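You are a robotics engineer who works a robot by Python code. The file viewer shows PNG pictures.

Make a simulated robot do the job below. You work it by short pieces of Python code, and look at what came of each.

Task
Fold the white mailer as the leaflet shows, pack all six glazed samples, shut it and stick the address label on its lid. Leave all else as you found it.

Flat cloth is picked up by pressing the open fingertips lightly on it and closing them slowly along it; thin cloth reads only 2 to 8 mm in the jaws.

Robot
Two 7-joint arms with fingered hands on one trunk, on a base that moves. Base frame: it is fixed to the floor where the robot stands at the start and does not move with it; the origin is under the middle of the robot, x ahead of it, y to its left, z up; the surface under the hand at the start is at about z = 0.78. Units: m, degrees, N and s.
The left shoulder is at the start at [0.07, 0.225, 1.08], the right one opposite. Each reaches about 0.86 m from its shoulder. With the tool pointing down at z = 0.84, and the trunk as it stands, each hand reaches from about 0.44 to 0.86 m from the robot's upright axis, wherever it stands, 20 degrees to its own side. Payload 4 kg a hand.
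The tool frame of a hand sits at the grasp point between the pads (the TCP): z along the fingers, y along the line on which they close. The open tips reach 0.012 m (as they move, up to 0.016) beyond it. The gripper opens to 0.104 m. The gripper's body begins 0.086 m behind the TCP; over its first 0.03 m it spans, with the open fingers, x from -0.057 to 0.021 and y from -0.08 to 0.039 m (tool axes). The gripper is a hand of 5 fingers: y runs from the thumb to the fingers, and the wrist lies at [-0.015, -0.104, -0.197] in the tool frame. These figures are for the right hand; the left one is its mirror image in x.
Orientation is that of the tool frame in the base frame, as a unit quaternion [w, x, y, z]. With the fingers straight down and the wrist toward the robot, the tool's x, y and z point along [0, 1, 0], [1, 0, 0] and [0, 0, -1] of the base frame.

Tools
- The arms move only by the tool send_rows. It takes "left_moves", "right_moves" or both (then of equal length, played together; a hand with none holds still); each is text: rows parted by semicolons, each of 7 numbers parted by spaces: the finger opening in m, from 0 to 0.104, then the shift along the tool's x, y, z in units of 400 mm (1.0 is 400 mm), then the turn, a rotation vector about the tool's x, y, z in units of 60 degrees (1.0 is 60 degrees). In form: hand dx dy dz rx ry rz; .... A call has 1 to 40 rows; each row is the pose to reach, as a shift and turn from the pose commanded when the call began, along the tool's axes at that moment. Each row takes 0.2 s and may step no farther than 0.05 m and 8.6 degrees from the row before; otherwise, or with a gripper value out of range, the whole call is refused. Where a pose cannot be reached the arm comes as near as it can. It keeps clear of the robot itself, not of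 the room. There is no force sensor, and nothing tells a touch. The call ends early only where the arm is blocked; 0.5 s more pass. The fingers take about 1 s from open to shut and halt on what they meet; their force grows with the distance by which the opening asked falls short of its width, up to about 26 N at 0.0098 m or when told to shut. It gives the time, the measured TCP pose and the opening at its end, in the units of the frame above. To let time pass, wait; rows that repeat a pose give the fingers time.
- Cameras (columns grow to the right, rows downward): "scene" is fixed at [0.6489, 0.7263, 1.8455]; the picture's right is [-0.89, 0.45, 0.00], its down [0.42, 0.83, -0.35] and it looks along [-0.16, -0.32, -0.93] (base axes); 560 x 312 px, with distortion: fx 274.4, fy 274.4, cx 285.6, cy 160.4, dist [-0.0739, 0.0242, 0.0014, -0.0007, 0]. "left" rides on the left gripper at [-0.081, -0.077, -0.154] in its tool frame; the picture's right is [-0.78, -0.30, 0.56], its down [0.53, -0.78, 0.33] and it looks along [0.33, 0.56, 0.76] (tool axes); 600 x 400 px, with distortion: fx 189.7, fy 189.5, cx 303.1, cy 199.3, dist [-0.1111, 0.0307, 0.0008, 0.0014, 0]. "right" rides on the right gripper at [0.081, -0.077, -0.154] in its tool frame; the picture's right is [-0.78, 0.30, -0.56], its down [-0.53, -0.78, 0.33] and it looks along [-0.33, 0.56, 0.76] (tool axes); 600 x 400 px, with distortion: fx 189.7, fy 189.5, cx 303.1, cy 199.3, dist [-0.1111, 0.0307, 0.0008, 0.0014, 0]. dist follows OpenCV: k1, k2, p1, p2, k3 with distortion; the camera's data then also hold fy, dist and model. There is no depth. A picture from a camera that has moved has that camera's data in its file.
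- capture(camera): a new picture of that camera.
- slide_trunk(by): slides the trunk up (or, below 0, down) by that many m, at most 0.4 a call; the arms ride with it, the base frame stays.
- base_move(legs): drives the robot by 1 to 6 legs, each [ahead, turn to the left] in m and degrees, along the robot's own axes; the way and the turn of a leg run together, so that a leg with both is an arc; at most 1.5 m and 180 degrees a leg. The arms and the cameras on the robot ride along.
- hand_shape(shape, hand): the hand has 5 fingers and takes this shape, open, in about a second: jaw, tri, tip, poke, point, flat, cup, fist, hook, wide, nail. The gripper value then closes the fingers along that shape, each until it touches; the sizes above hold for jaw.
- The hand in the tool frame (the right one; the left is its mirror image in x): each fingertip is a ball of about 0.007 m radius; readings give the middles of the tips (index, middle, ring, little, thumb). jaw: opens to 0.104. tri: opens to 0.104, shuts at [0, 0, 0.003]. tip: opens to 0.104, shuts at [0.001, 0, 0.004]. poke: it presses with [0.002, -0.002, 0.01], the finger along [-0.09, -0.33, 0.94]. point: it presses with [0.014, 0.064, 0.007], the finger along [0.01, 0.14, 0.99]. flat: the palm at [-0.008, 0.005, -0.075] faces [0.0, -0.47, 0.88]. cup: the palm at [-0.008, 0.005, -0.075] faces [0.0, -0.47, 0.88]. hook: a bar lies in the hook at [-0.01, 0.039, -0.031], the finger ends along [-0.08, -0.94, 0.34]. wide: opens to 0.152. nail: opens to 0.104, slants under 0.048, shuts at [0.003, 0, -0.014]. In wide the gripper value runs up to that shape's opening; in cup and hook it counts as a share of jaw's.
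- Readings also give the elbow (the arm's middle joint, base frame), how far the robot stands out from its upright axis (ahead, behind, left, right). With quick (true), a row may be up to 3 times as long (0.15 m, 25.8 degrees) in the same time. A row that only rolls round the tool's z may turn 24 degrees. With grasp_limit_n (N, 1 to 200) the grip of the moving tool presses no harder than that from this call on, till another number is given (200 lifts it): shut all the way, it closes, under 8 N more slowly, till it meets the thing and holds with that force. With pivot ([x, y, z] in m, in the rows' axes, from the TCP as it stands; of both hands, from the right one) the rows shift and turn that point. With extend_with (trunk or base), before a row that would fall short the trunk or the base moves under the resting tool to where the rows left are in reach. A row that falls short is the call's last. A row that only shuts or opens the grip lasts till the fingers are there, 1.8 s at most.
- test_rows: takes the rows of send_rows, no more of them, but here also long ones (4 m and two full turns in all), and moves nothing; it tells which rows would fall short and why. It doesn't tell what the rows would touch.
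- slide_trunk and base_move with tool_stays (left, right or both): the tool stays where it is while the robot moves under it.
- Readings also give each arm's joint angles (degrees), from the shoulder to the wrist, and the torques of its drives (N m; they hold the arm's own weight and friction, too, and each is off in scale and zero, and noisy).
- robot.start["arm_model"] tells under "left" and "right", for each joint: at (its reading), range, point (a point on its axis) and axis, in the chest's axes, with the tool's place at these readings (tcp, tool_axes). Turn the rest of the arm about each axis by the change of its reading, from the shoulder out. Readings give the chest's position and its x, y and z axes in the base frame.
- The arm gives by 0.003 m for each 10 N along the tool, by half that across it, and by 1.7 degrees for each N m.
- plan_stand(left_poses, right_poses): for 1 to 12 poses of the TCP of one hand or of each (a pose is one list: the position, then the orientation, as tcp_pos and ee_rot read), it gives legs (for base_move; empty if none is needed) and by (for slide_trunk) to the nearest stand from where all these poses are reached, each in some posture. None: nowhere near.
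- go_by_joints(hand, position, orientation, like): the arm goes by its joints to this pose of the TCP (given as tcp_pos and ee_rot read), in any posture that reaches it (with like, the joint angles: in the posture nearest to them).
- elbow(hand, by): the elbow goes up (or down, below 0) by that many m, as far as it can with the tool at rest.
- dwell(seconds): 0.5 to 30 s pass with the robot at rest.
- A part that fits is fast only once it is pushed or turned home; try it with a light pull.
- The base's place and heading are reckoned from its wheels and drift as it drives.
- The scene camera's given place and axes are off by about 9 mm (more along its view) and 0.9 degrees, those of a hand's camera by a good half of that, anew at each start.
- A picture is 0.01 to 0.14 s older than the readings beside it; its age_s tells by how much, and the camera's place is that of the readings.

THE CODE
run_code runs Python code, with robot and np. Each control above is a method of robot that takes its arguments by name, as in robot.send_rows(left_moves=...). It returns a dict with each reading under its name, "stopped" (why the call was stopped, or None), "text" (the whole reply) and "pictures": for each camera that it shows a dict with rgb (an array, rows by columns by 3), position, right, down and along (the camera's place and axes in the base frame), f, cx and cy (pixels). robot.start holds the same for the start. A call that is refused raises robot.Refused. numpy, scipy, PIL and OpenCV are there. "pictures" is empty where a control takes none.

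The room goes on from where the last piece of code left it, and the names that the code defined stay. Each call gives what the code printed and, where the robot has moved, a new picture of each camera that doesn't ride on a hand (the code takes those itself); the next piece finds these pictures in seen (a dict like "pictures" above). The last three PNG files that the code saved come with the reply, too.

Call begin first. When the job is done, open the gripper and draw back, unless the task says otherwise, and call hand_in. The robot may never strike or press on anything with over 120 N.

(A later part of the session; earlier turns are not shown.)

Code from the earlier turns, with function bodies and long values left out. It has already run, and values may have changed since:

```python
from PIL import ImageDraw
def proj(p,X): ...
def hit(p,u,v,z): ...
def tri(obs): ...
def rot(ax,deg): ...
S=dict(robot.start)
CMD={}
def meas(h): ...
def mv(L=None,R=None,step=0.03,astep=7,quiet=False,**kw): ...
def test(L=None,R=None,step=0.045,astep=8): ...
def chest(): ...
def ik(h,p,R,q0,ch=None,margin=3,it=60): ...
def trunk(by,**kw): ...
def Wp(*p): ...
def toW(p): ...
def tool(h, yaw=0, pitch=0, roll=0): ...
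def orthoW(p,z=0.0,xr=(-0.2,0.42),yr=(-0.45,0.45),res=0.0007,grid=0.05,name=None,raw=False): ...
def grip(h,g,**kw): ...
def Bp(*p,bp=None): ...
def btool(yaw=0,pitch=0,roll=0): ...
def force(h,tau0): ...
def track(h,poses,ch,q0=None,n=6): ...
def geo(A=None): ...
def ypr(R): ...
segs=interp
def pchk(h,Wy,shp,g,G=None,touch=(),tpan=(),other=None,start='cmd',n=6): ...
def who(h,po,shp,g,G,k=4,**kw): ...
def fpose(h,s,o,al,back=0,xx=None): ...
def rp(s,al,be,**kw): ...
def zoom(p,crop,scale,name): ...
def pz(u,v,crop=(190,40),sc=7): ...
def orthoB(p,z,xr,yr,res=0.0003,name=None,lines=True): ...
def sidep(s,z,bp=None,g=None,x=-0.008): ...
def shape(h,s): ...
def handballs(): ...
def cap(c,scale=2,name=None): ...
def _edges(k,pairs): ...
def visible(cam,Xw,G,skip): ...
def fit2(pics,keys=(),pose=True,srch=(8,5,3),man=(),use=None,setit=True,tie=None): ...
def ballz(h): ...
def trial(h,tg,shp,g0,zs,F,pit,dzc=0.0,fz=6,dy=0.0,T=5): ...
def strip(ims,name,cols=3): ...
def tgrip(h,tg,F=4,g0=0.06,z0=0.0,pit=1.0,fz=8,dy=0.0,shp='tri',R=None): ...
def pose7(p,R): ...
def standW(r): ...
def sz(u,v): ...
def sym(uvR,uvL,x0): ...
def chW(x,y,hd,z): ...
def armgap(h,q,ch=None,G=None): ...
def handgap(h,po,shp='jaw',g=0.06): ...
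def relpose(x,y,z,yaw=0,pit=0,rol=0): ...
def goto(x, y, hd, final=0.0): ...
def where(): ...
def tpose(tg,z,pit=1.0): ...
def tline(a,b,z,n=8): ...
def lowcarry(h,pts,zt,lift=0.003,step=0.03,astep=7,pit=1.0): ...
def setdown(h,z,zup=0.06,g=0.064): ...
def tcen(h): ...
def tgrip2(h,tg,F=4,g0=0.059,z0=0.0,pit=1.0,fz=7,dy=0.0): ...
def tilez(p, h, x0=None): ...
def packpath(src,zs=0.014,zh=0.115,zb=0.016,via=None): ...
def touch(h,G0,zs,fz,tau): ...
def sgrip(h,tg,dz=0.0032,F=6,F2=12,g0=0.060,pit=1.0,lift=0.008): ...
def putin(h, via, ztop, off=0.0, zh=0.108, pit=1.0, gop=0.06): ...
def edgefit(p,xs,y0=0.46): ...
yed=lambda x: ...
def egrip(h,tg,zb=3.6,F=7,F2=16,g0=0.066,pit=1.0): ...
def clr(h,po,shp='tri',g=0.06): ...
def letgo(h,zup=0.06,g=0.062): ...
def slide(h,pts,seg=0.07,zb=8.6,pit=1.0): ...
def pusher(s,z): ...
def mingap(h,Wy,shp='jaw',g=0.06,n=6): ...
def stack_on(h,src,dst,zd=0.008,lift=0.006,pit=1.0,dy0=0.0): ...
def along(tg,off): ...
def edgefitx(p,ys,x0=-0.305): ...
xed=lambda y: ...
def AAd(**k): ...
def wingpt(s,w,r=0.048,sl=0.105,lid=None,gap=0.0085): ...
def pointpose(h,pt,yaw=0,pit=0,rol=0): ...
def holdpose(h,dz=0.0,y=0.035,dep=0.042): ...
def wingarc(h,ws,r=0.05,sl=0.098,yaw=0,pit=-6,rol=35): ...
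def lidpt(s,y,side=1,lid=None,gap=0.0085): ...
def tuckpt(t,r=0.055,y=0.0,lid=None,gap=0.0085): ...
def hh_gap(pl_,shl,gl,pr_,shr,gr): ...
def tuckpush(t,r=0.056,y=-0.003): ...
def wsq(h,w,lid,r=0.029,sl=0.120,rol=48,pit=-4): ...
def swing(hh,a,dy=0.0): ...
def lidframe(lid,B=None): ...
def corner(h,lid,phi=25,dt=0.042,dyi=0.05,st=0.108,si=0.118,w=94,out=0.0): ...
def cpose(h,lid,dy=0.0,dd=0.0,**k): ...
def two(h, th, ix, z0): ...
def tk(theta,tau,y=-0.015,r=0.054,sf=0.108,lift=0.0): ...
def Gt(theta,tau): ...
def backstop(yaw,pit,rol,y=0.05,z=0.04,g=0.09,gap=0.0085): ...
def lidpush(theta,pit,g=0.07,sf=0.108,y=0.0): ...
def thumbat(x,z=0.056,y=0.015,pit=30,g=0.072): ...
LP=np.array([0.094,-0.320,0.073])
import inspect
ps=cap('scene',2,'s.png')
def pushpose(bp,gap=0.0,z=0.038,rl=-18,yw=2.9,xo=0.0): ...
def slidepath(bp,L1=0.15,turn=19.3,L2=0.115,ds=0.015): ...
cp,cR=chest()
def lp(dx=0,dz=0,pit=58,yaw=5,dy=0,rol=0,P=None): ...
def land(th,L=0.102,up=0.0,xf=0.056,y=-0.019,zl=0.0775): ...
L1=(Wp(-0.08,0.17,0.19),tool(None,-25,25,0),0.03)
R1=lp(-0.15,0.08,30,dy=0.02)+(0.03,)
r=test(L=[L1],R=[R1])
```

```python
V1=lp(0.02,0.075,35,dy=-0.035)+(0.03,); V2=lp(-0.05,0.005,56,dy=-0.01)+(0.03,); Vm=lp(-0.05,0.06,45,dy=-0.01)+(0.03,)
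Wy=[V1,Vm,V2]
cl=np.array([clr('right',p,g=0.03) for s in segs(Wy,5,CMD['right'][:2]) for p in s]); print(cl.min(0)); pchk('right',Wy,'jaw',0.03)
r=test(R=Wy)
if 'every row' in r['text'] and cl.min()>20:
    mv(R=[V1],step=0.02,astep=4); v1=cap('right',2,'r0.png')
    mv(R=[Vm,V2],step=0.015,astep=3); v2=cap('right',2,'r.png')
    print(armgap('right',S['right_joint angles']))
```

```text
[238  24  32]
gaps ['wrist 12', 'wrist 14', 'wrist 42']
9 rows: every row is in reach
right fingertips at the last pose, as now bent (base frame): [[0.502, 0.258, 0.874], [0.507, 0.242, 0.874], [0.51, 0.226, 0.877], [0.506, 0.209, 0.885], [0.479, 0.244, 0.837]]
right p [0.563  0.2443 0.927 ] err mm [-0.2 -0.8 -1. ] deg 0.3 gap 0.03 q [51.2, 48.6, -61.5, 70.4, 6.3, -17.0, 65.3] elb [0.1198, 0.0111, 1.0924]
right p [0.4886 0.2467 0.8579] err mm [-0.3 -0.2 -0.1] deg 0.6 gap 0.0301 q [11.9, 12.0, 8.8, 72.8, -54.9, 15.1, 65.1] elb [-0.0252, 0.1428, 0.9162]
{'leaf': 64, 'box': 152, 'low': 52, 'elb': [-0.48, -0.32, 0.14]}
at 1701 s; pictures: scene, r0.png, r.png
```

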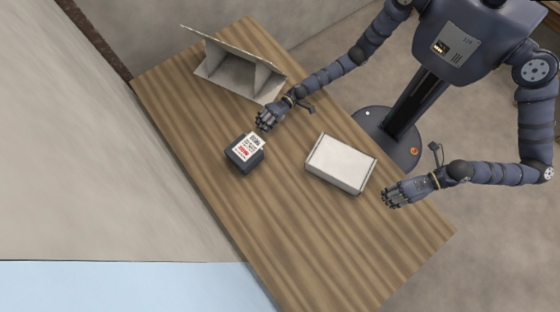

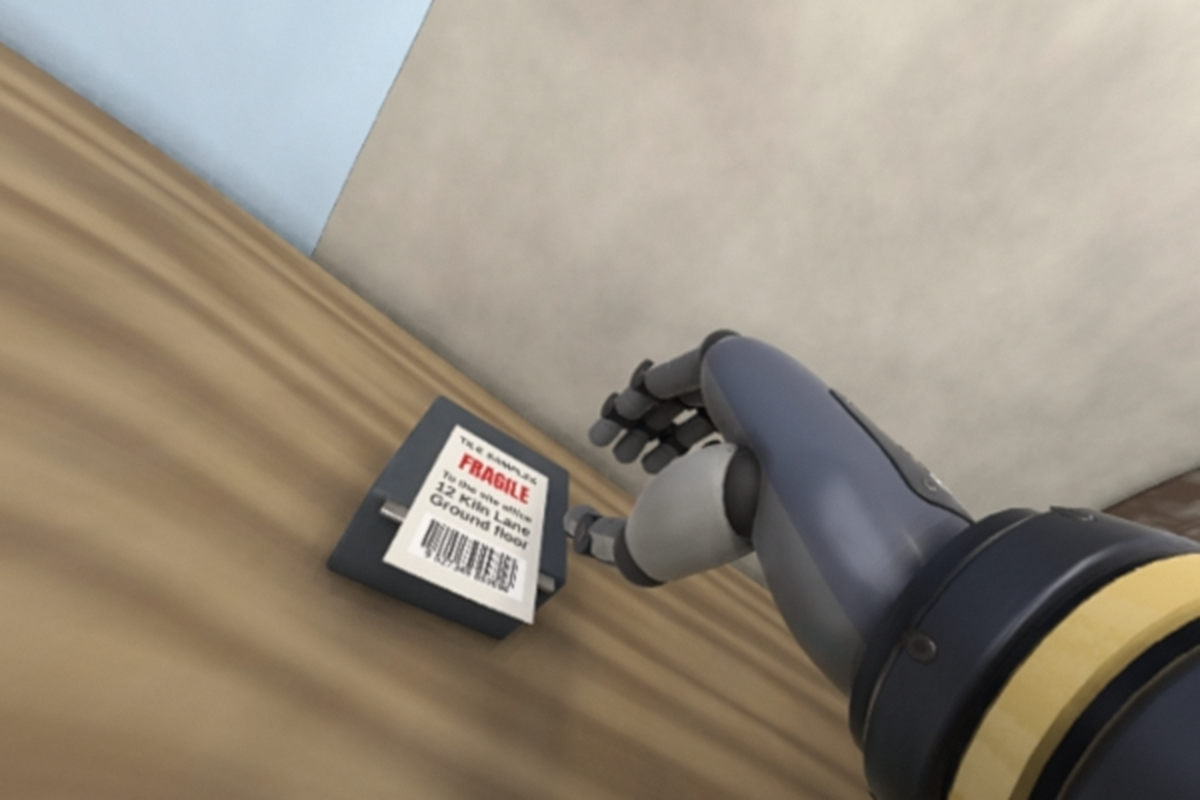

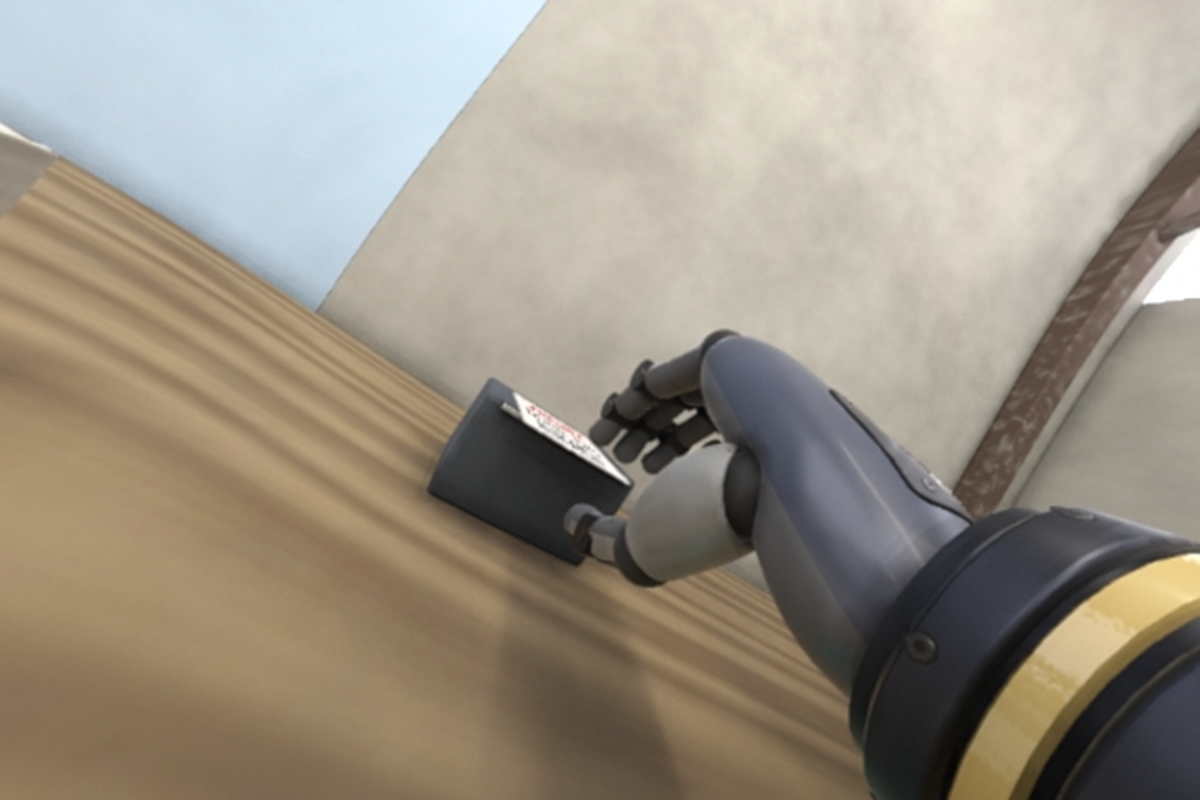

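```python
ps2=cap('scene',2,None)
a=zoom(ps,(170,10,300,120),4,None); b=zoom(ps2,(170,10,300,120),4,None); strip([a,b],'s.png')
zoom(v1,(150,185,300,330),7,'a.png'); zoom(v2,(205,175,335,295),8,'b.png')
```

```text
at 1701 s; pictures: s.png, a.png, b.png
```

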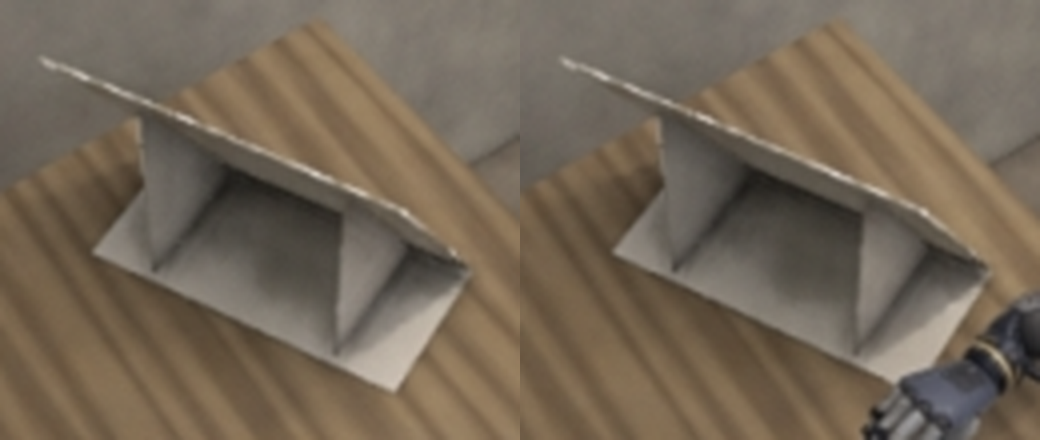

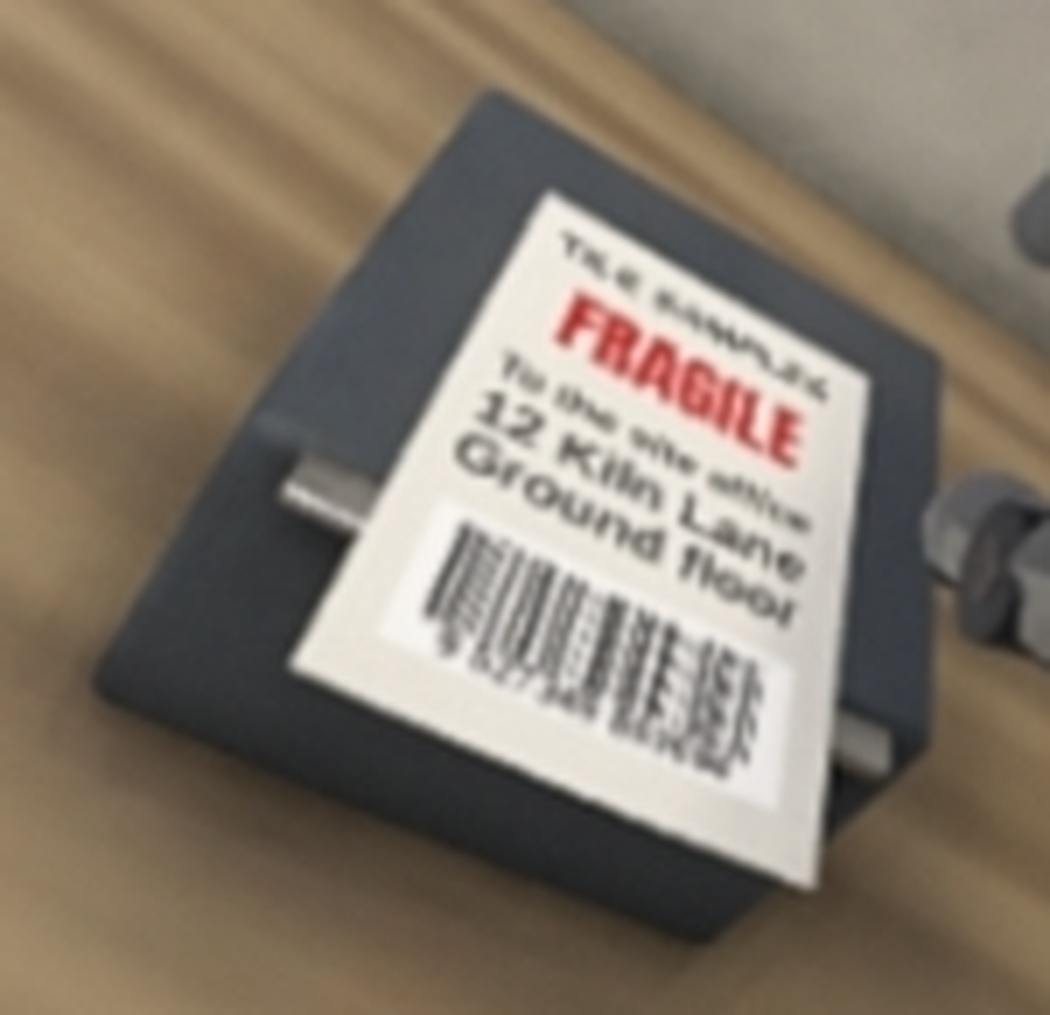

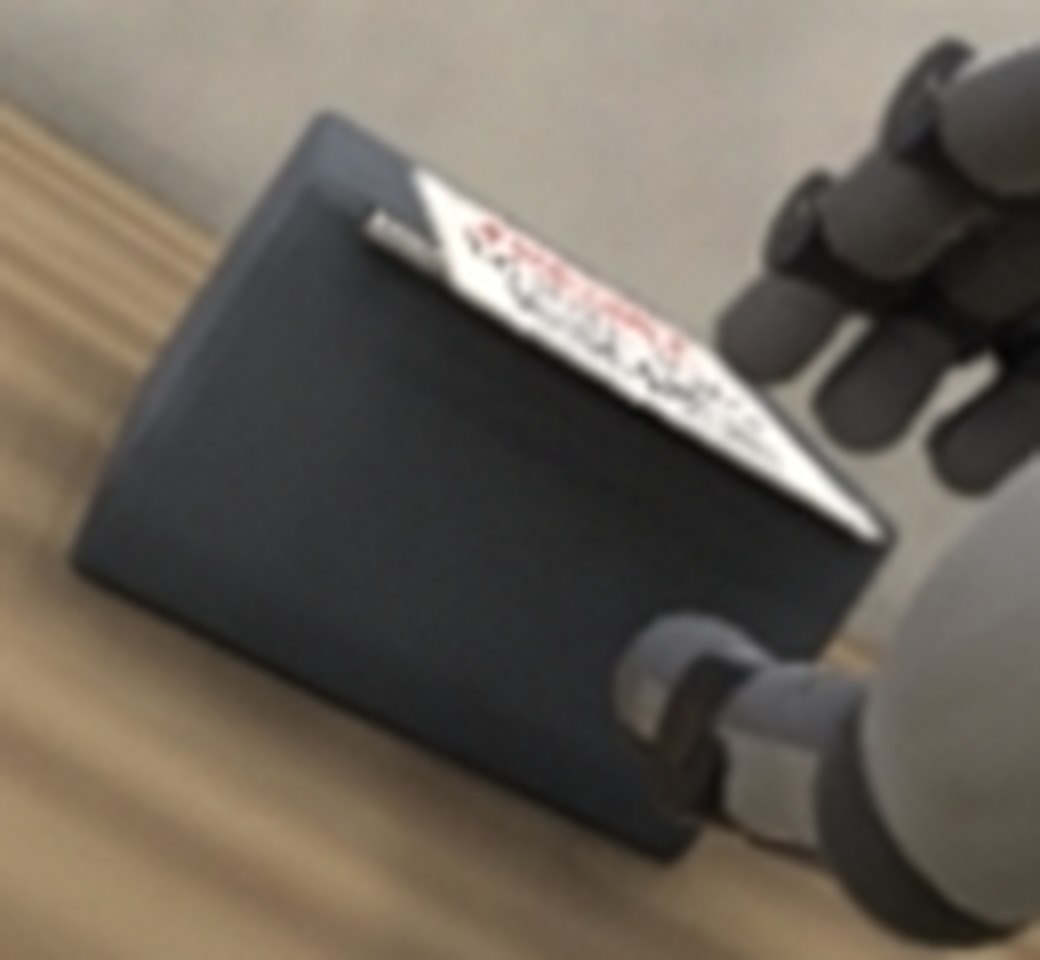

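```python
def za(u,v): return (150+u/7-0.5,185+v/7-0.5)
def zb(u,v): return (205+u/8-0.5,175+v/8-0.5)
LC={}
for nm,a,b in [('FL',(551,187),(411,165)),('NL',(288,666),(460,292)),('NR',(817,891),(888,545)),('FR',(871,378),(705,345)),('plateL',(280,491),(368,230)),('dispNL0',(95,688),(72,565)),('dispNR0',(705,945),(668,866)),('dispFL',(488,88),(325,110))]:
    X,e=tri([(v1,*za(*a)),(v2,*zb(*b))]); LC[nm]=toW(X); print(nm,(toW(X)*1000).round(1),np.round(np.array(e)*1000,1))
for a,b in [('FL','NL'),('FR','NR'),('NL','NR'),('FL','FR')]:
    d=LC[a]-LC[b]; print(a,b,round(np.linalg.norm(d)*1000,1),round(np.degrees(np.arctan2(d[1],d[0])),1))
print(toW(hit(v1,*za(892,778),0.78+LC['plateL'][2]))*1000)
orthoW(v1,LC['NL'][2],xr=(0.06,0.24),yr=(-0.40,-0.24),res=0.0002,grid=0.01,name='a.png')
```

```text
FL [ 194.2 -283.3   75.9] [0.1 0.1]
NL [  78.1 -292.8   75.7] [0.8 0.8]
NR [  83.9 -368.7   76.2] [0.2 0.2]
FR [ 197.1 -358.8   77.2] [0.4 0.4]
plateL [ 102.6 -279.1   72.7] [0.7 0.7]
dispNL0 [ 110.7 -270.2    2.9] [0.2 0.2]
dispNR0 [ 119.5 -385.3    1.7] [0.2 0.2]
dispFL [ 213.9 -261.5   74.1] [0.7 0.7]
FL NL 116.4 4.7
FR NR 113.7 5.0
NL NR 76.1 94.3
FL FR 75.6 92.2
[ 110.9062 -379.9747   72.7357]
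at 1701 s; pictures: a.png
```

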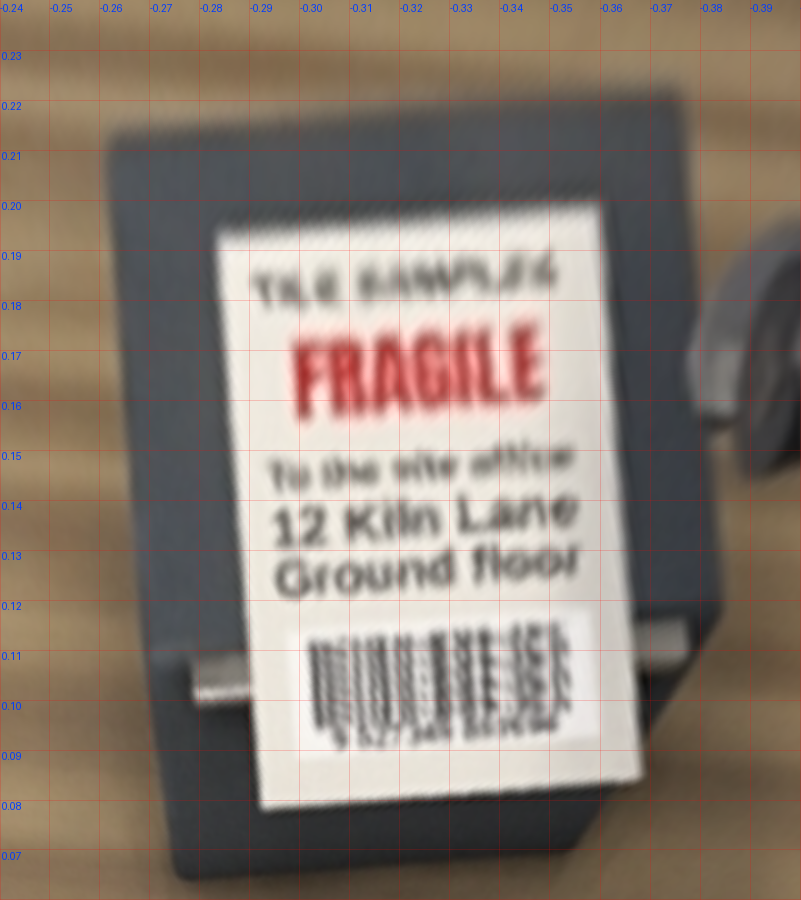

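```python
NE=np.array([0.081,-0.331,0.0755])
def lq(d,dz=0.0,pit=62,dy=0.001,g=None,yaw=4.8,rol=0):
    return (Wp(NE+rot([0,0,1],4.8)@np.array([d,dy,dz])),tool(None,yaw,pit,rol))+(() if g is None else (g,))
W0=lq(-0.045,0.010,58,g=0.03)
mv(R=[W0],step=0.01)
grip('right',0.0); print('jaw',np.round(np.array(S['right_fingertips'])*1000,1).tolist()); pj=cap('right',2,None)
shape('right','tri') if 'h' in list(inspect.signature(shape).parameters)[:1] else shape('tri','right')
CMD['right'][2]=0.104
grip('right',0.0); print('tri',np.round(np.array(S['right_fingertips'])*1000,1).tolist()); pt=cap('right',2,None)
strip([zoom(pj,(240,160,400,300),4.5,None),zoom(pt,(240,160,400,300),4.5,None)],'a.png')
```

```text
right p [0.4785 0.2456 0.8661] err mm [-1.6  0.2  0.6] deg 0.3 gap 0.0301 q [10.2, 9.9, 11.5, 75.5, -55.0, 16.9, 63.0] elb [-0.0393, 0.1474, 0.9128]
jaw [[6.6, 3.9, 3.9], [-11.5, 4.0, 3.3], [-26.6, 4.6, -0.4], [-42.8, 5.3, -12.1], [-1.0, -3.2, 1.4]]
right tri 0.0985 [[0.009, 0.0537, 0.0041], [-0.0095, 0.0573, 0.0036], [-0.0251, -0.0088, -0.0521], [-0.0359, -0.0091, -0.0592], [-0.0002, -0.053, 0.0036]]
tri [[8.9, 47.1, 3.9], [-8.5, 2.9, 4.1], [-25.3, -7.5, -54.9], [-36.0, -8.2, -61.5], [1.4, -3.5, 2.9]]
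at 1710 s; pictures: scene, right.png, a.png
```

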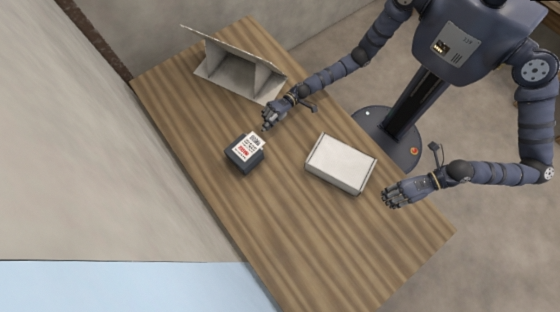

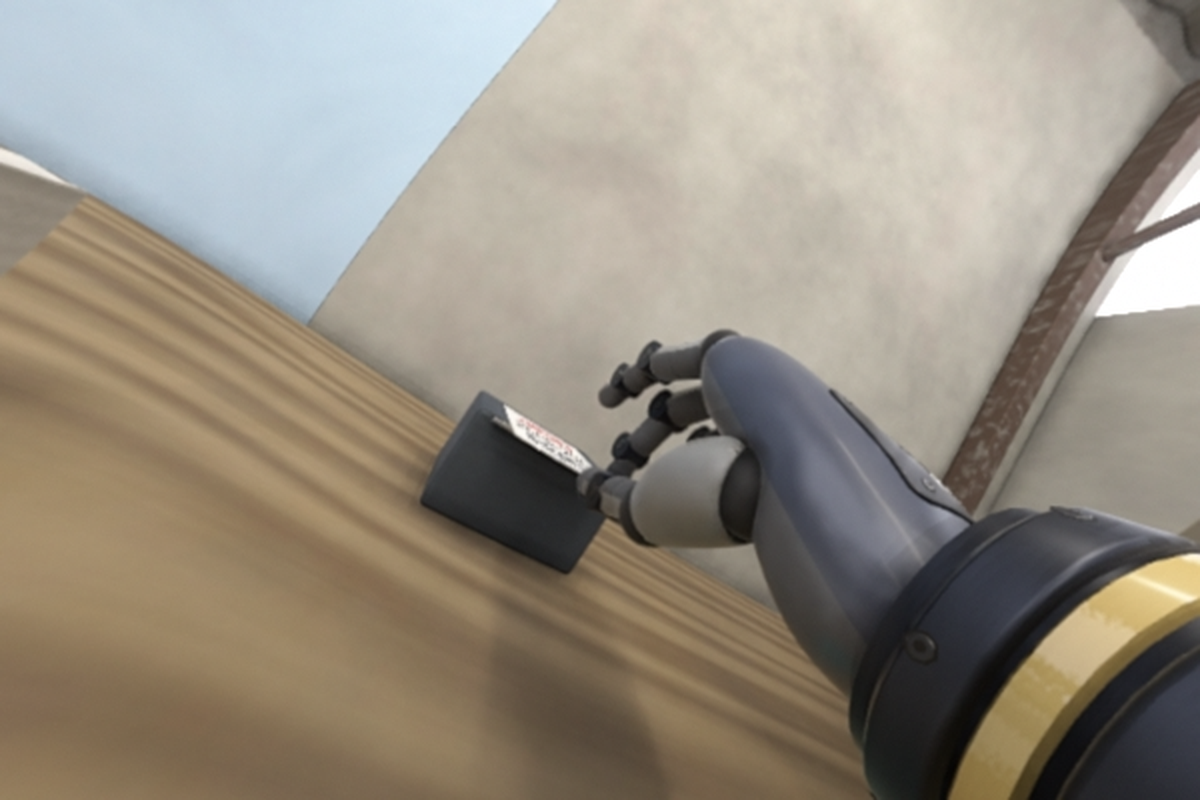

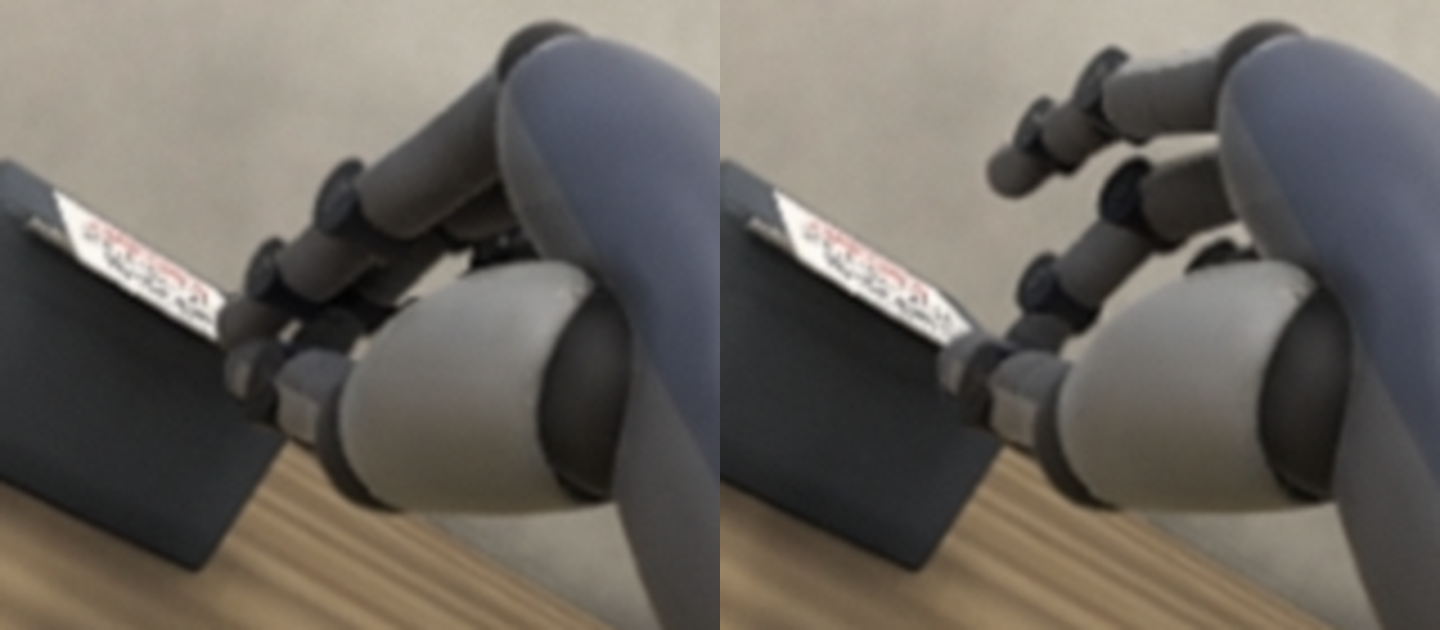

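```python
grip('right',0.03); print('tri',np.round(np.array(S['right_fingertips'])*1000,1).tolist())
shape('right','jaw'); CMD['right'][2]=0.104
for g in (0.024,0.0,0.024):
    grip('right',g); print('jaw',g,S['right_gripper opening'] if 'right_gripper opening' in S else '',np.round(np.array(S['right_fingertips'])*1000,1).tolist())
print([k for k in S if k.startswith('right')])
Wy=[lq(-0.02,0.0015,62,g=0.024),lq(0.0155,0.0015,62,g=0.024)]
out=[lq(0.018,0.03,62),lq(0.028,0.06,62),lq(0.0,0.09,62),(Wp(-0.06,-0.2,0.175),tool(None,12,60,0)),land(32,up=0.03),land(32),land(18)]
r=test(R=Wy+out)
sc,Q=track('right',[p for s in segs(Wy+out,6,CMD['right'][:2]) for p in s],chest(),np.array(S['right_joint angles'])); print(sc)
for q in Q[5::6]: print(q.round(0),armgap('right',q))
```

```text
tri [[7.3, 21.3, 3.9], [-8.5, 22.7, 4.0], [-25.3, -7.5, -54.9], [-36.0, -8.2, -61.5], [-0.2, -22.5, 2.2]]
right jaw 0.0975 [[0.006, 0.0535, 0.0039], [-0.0107, 0.0559, 0.0052], [-0.0277, 0.0532, 0.0015], [-0.0428, 0.047, -0.0137], [0.0003, -0.0592, 0.0019]]
jaw 0.024  [[5.9, 17.8, 3.5], [-11.3, 19.2, 3.6], [-27.4, 19.8, 0.6], [-42.7, 21.4, -11.8], [0.4, -20.1, 2.7]]
jaw 0.0  [[5.7, 2.9, 4.4], [-10.4, 1.7, 3.0], [-28.3, 4.4, 0.3], [-43.0, 6.0, -11.3], [0.2, -6.0, 3.5]]
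jaw 0.024  [[6.3, 19.3, 4.0], [-11.0, 19.2, 4.3], [-27.7, 18.9, -1.0], [-43.5, 22.4, -11.9], [-0.2, -20.1, 3.7]]
['right_tcp_pos', 'right_ee_rot', 'right_finger_gap', 'right_shape', 'right_fingertips', 'right_joint angles', 'right_joint torques', 'right_elbow', "right joints allow a turn about the tool's z of", 'right hand out of reach, approached as far as the arm can']
17 rows: every row is in reach
right fingertips at the last pose, as now bent (base frame): [[0.266, 0.481, 0.906], [0.275, 0.466, 0.906], [0.281, 0.45, 0.908], [0.28, 0.432, 0.914], [0.258, 0.469, 0.869]]
(54, np.float64(3.0))
[ 18.   5.  20.  63. -53.  28.  51.] {'leaf': 75, 'box': 143, 'low': 27, 'elb': [-0.45, -0.28, 0.14]}
[ 25.   5.  21.  53. -52.  30.  46.] {'leaf': 85, 'box': 131, 'low': 27, 'elb': [-0.41, -0.28, 0.16]}
[ 24.   6.  17.  59. -54.  25.  53.] {'leaf': 78, 'box': 134, 'low': 56, 'elb': [-0.42, -0.28, 0.16]}
[ 24.   9.  13.  63. -55.  19.  59.] {'leaf': 72, 'box': 141, 'low': 86, 'elb': [-0.42, -0.3, 0.16]}
[ 18.  15.   4.  76. -56.  10.  70.] {'leaf': 56, 'box': 160, 'low': 105, 'elb': [-0.45, -0.34, 0.15]}
[ -3.  24. -14. 110. -54. -12.  74.] {'leaf': 191, 'box': 152, 'low': 97, 'elb': [-0.56, -0.38, 0.15]}
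[ -4.  15. -30. 114. -58. -20.  67.] {'leaf': 303, 'box': 154, 'low': 80, 'elb': [-0.57, -0.33, 0.13]}
[ -8.   8. -24. 109. -69. -10.  72.] {'leaf': 310, 'box': 141, 'low': 74, 'elb': [-0.59, -0.29, 0.12]}
[-14. -20.   4.  95. -54.  36.  37.] {'leaf': 311, 'box': 134, 'low': 21, 'elb': [-0.63, -0.14, 0.14]}
at 1717 s; pictures: scene
```

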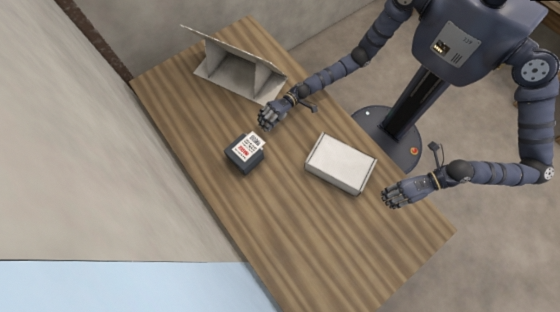

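```python
mv(R=[lq(-0.012,0.0015,62,g=0.024)],step=0.006,astep=1.5)
tauR=np.array(S['right_joint torques'])
v3=cap('right',2,'r.png')
def tipsW(h):
    p,R=meas(h); return toW(p+np.array(S[h+'_fingertips'])@R.T)
print((tipsW('right')*1000).round(1))
def marks(p,pts,crop,scale,name=None):
    I=zoom(p,crop,scale,None); d=ImageDraw.Draw(I)
    for u,v in (proj(p,np.array(pts))+0.5-np.array(crop[:2]))*scale: d.ellipse([u-3,v-3,u+3,v+3],outline=(0,255,0))
    if name: I.save(name)
    return I
_=marks(v3,np.vstack([Wp(np.array([LC[k] for k in ('FL','NL','NR','FR','plateL')])),Wp(tipsW('right'))]),(215,170,375,300),7,'a.png')
```

```text
right p [0.5113 0.2563 0.8566] err mm [-0.1  0.7 -0.4] deg 0.2 gap 0.023 q [18.8, 4.6, 19.4, 61.9, -52.1, 27.6, 50.1] elb [0.0008, 0.1884, 0.9229]
[[  80.9 -323.    91.8]
 [  82.6 -340.2   91.6]
 [  80.6 -357.4   94. ]
 [  72.6 -373.7  101.9]
 [  62.9 -331.    57.1]]
at 1719 s; pictures: scene, r.png, a.png
```

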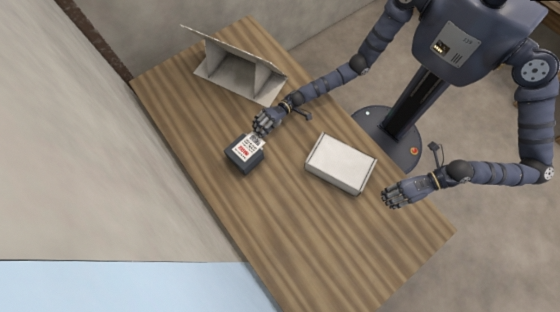

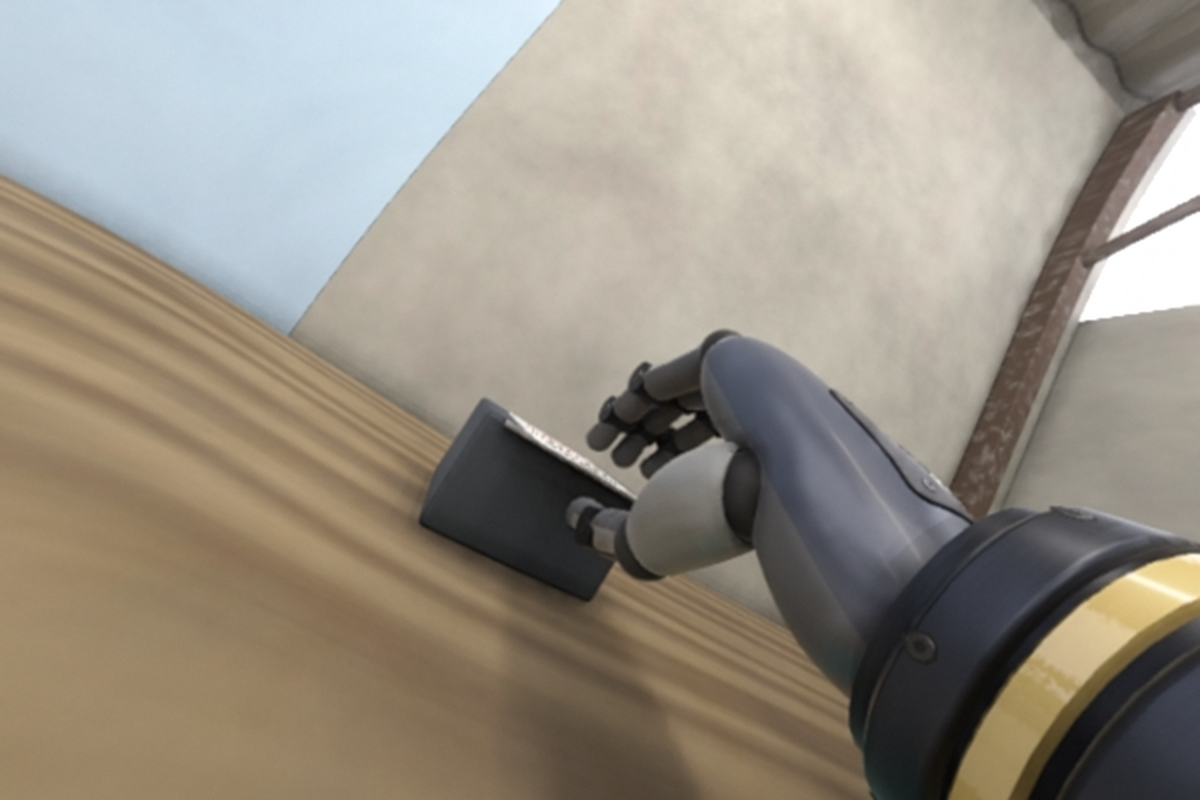

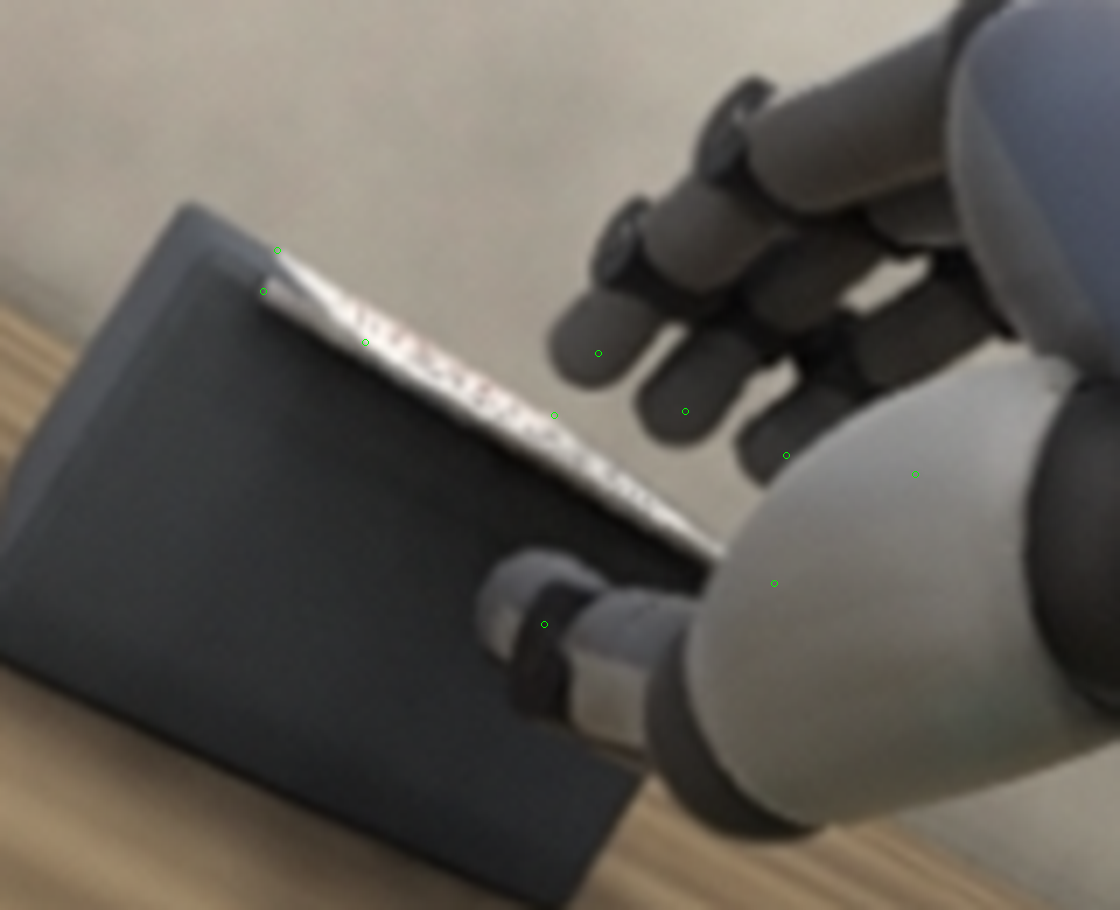

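```python
mv(R=[lq(0.0145,0.0,62,g=0.024)],step=0.005,astep=1.5); print(force('right',tauR).round(1))
tauR=np.array(S['right_joint torques'])
ims=[zoom(cap('right',2,'r.png'),(225,185,355,290),5,None)]
print((tipsW('right')*1000).round(1))
grip('right',0.010,grasp_limit_n=12); print(S['right_finger_gap'],force('right',tauR).round(1)); ims.append(zoom(cap('right',2,'r.png'),(225,185,355,290),5,None))
strip(ims,'a.png')
```

```text
right p [0.5374 0.2627 0.8552] err mm [ 0.8 -1.2 -0.3] deg 0.1 gap 0.023 q [25.0, 4.8, 21.0, 52.8, -51.0, 30.2, 45.8] elb [0.0276, 0.1996, 0.9409]
[-2.6 -0.  -0. ]
[[ 107.9 -322.8   90.3]
 [ 109.6 -340.    90.1]
 [ 107.6 -357.1   92.6]
 [  99.5 -373.4  100.6]
 [  89.7 -330.8   55.7]]
0.0087 [-1.3 -0.6  0.1]
at 1721 s; pictures: scene, r.png, a.png
```

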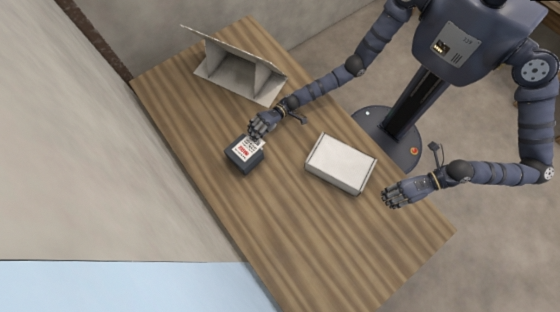

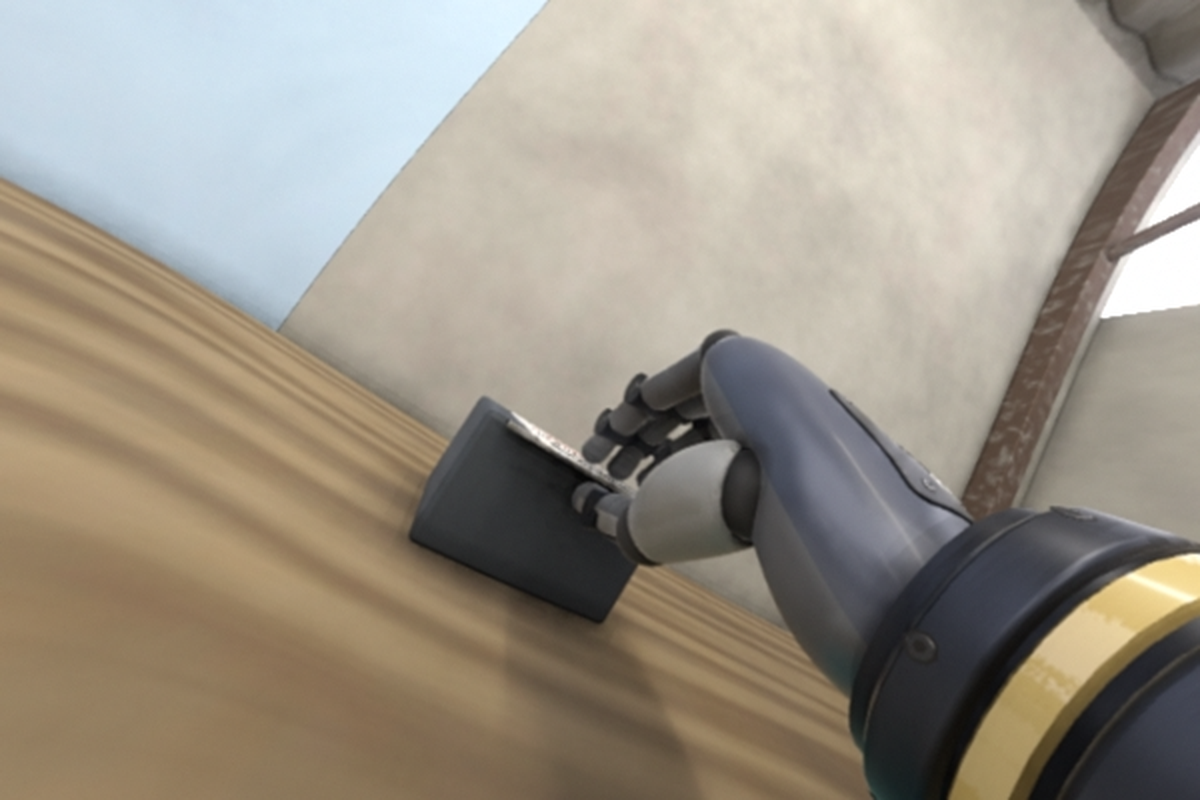

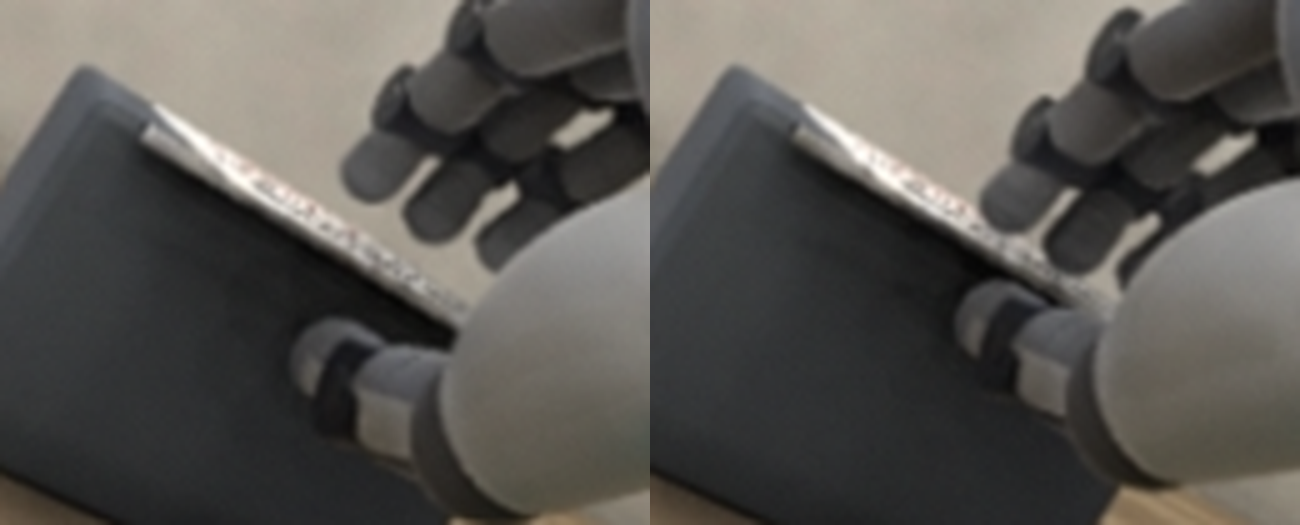

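```python
grip('right',0.004); ims=[zoom(cap('right',2,'r.png'),(225,185,355,290),5,None)]; print(S['right_finger_gap'],force('right',tauR).round(1))
grip('right',0.0); print(S['right_finger_gap'],force('right',tauR).round(1)); v4=cap('right',2,'r.png'); ims.append(zoom(v4,(225,185,355,290),5,None))
print(np.round(np.array(S['right_fingertips'])*1000,1).tolist()); print((tipsW('right')*1000).round(1))
strip(ims,'a.png'); pl=cap('left',2,'l.png'); zoom(pl,(380,30,500,130),8,'l.png')
```

```text
0.0076 [-0.9 -0.6 -0. ]
0.0045 [-2.2 -0.5  1.2]
[[6.5, 7.7, 2.8], [-10.0, 8.7, 3.1], [-27.2, 7.1, -0.7], [-43.2, 6.9, -12.1], [1.1, -6.4, 1.9]]
[[ 101.  -323.    81. ]
 [ 103.2 -339.4   81.8]
 [ 100.6 -356.9   82.1]
 [  91.8 -373.7   87.3]
 [  94.2 -329.    69. ]]
at 1723 s; pictures: scene, r.png, a.png, l.png
```

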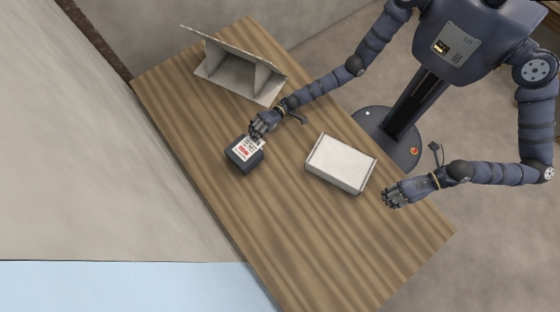

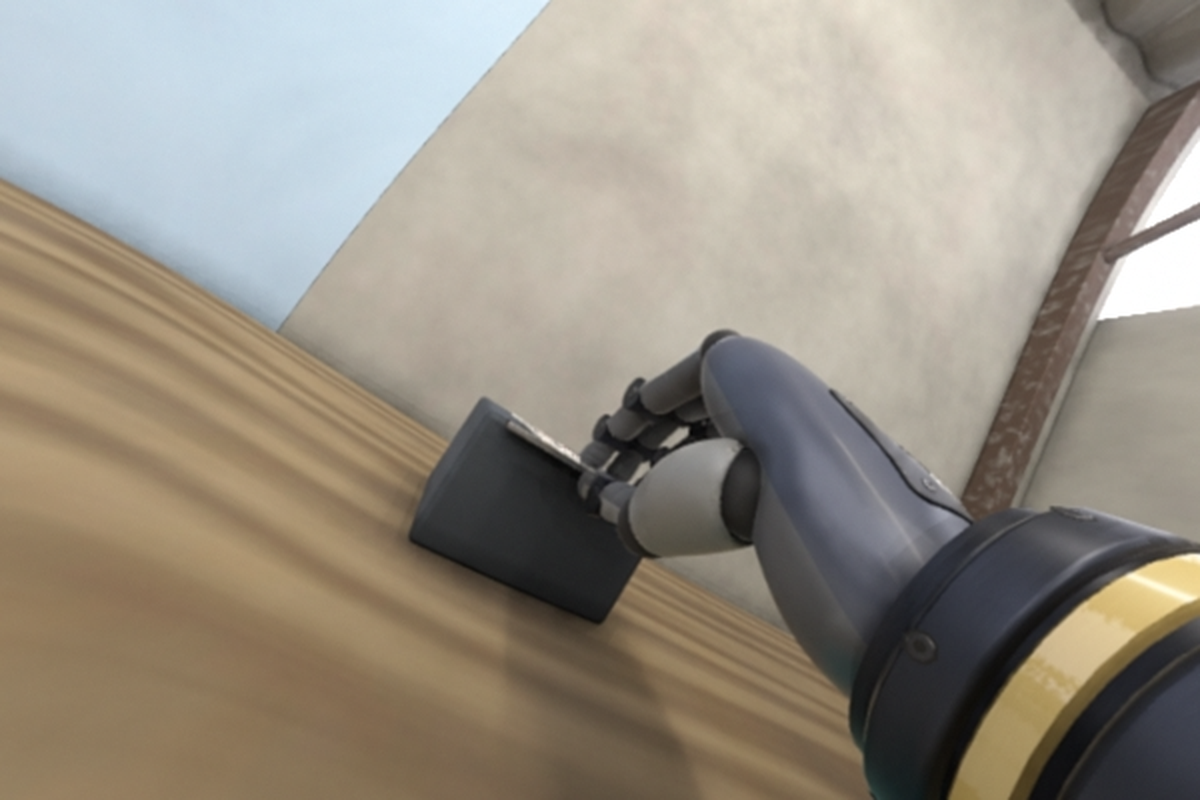

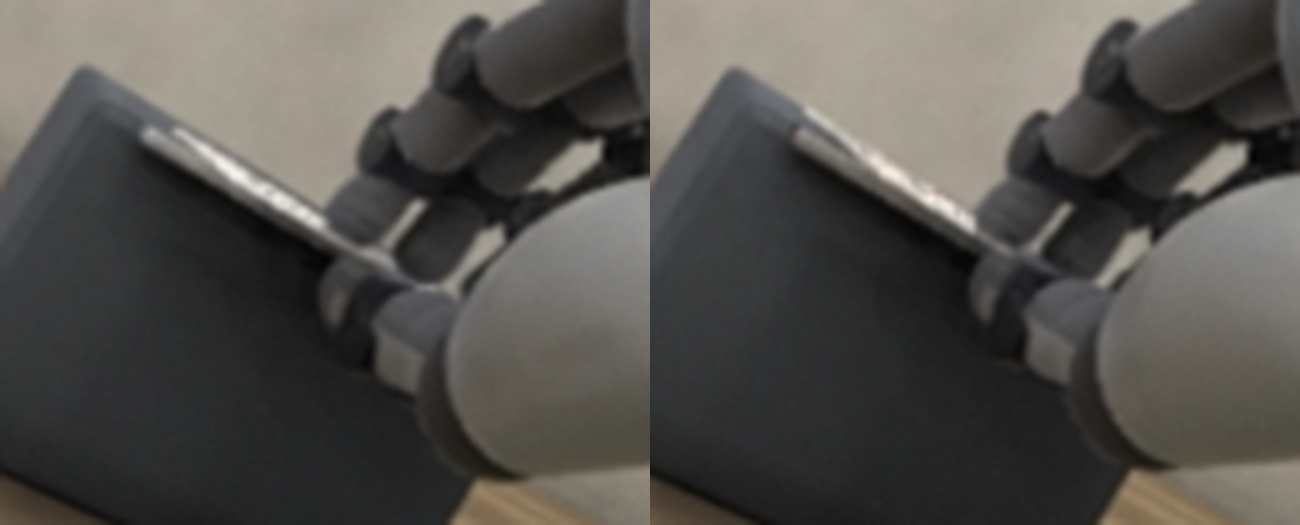

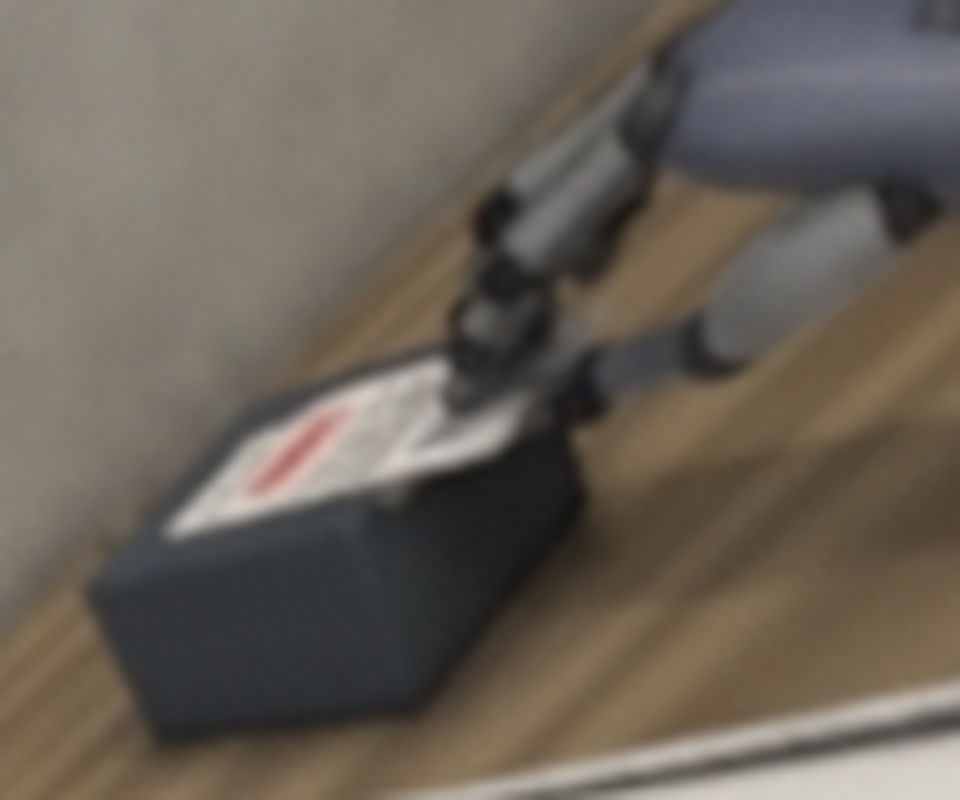

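```python
ims=[]
for dz,d in ((0.005,0.0135),(0.012,0.012)):
    mv(R=[lq(d,dz,62,g=0.0)],step=0.003,quiet=True); print(dz,S['right_finger_gap'],force('right',tauR).round(1),np.round(np.array(S['right_fingertips'])*1000,1)[[0,1,2,4]].tolist())
    v4=cap('right',2,'r.png'); ims.append(zoom(v4,(225,185,355,290),5,None))
strip(ims,'a.png'); pl=cap('left',2,'l.png'); zoom(pl,(380,30,500,130),8,'l.png')
```

```text
0.005 0.0038 [0.3 0.1 0.7] [[6.5, 7.7, 2.8], [-11.3, 8.1, 2.6], [-27.2, 6.4, -0.3], [-0.1, -5.2, 2.0]]
0.012 0.0039 [ 0.  -0.3  0.5] [[6.5, 7.7, 2.8], [-10.7, 7.0, 3.4], [-27.2, 6.4, -0.3], [1.4, -5.1, 1.2]]
at 1725 s; pictures: scene, r.png, a.png, l.png
```

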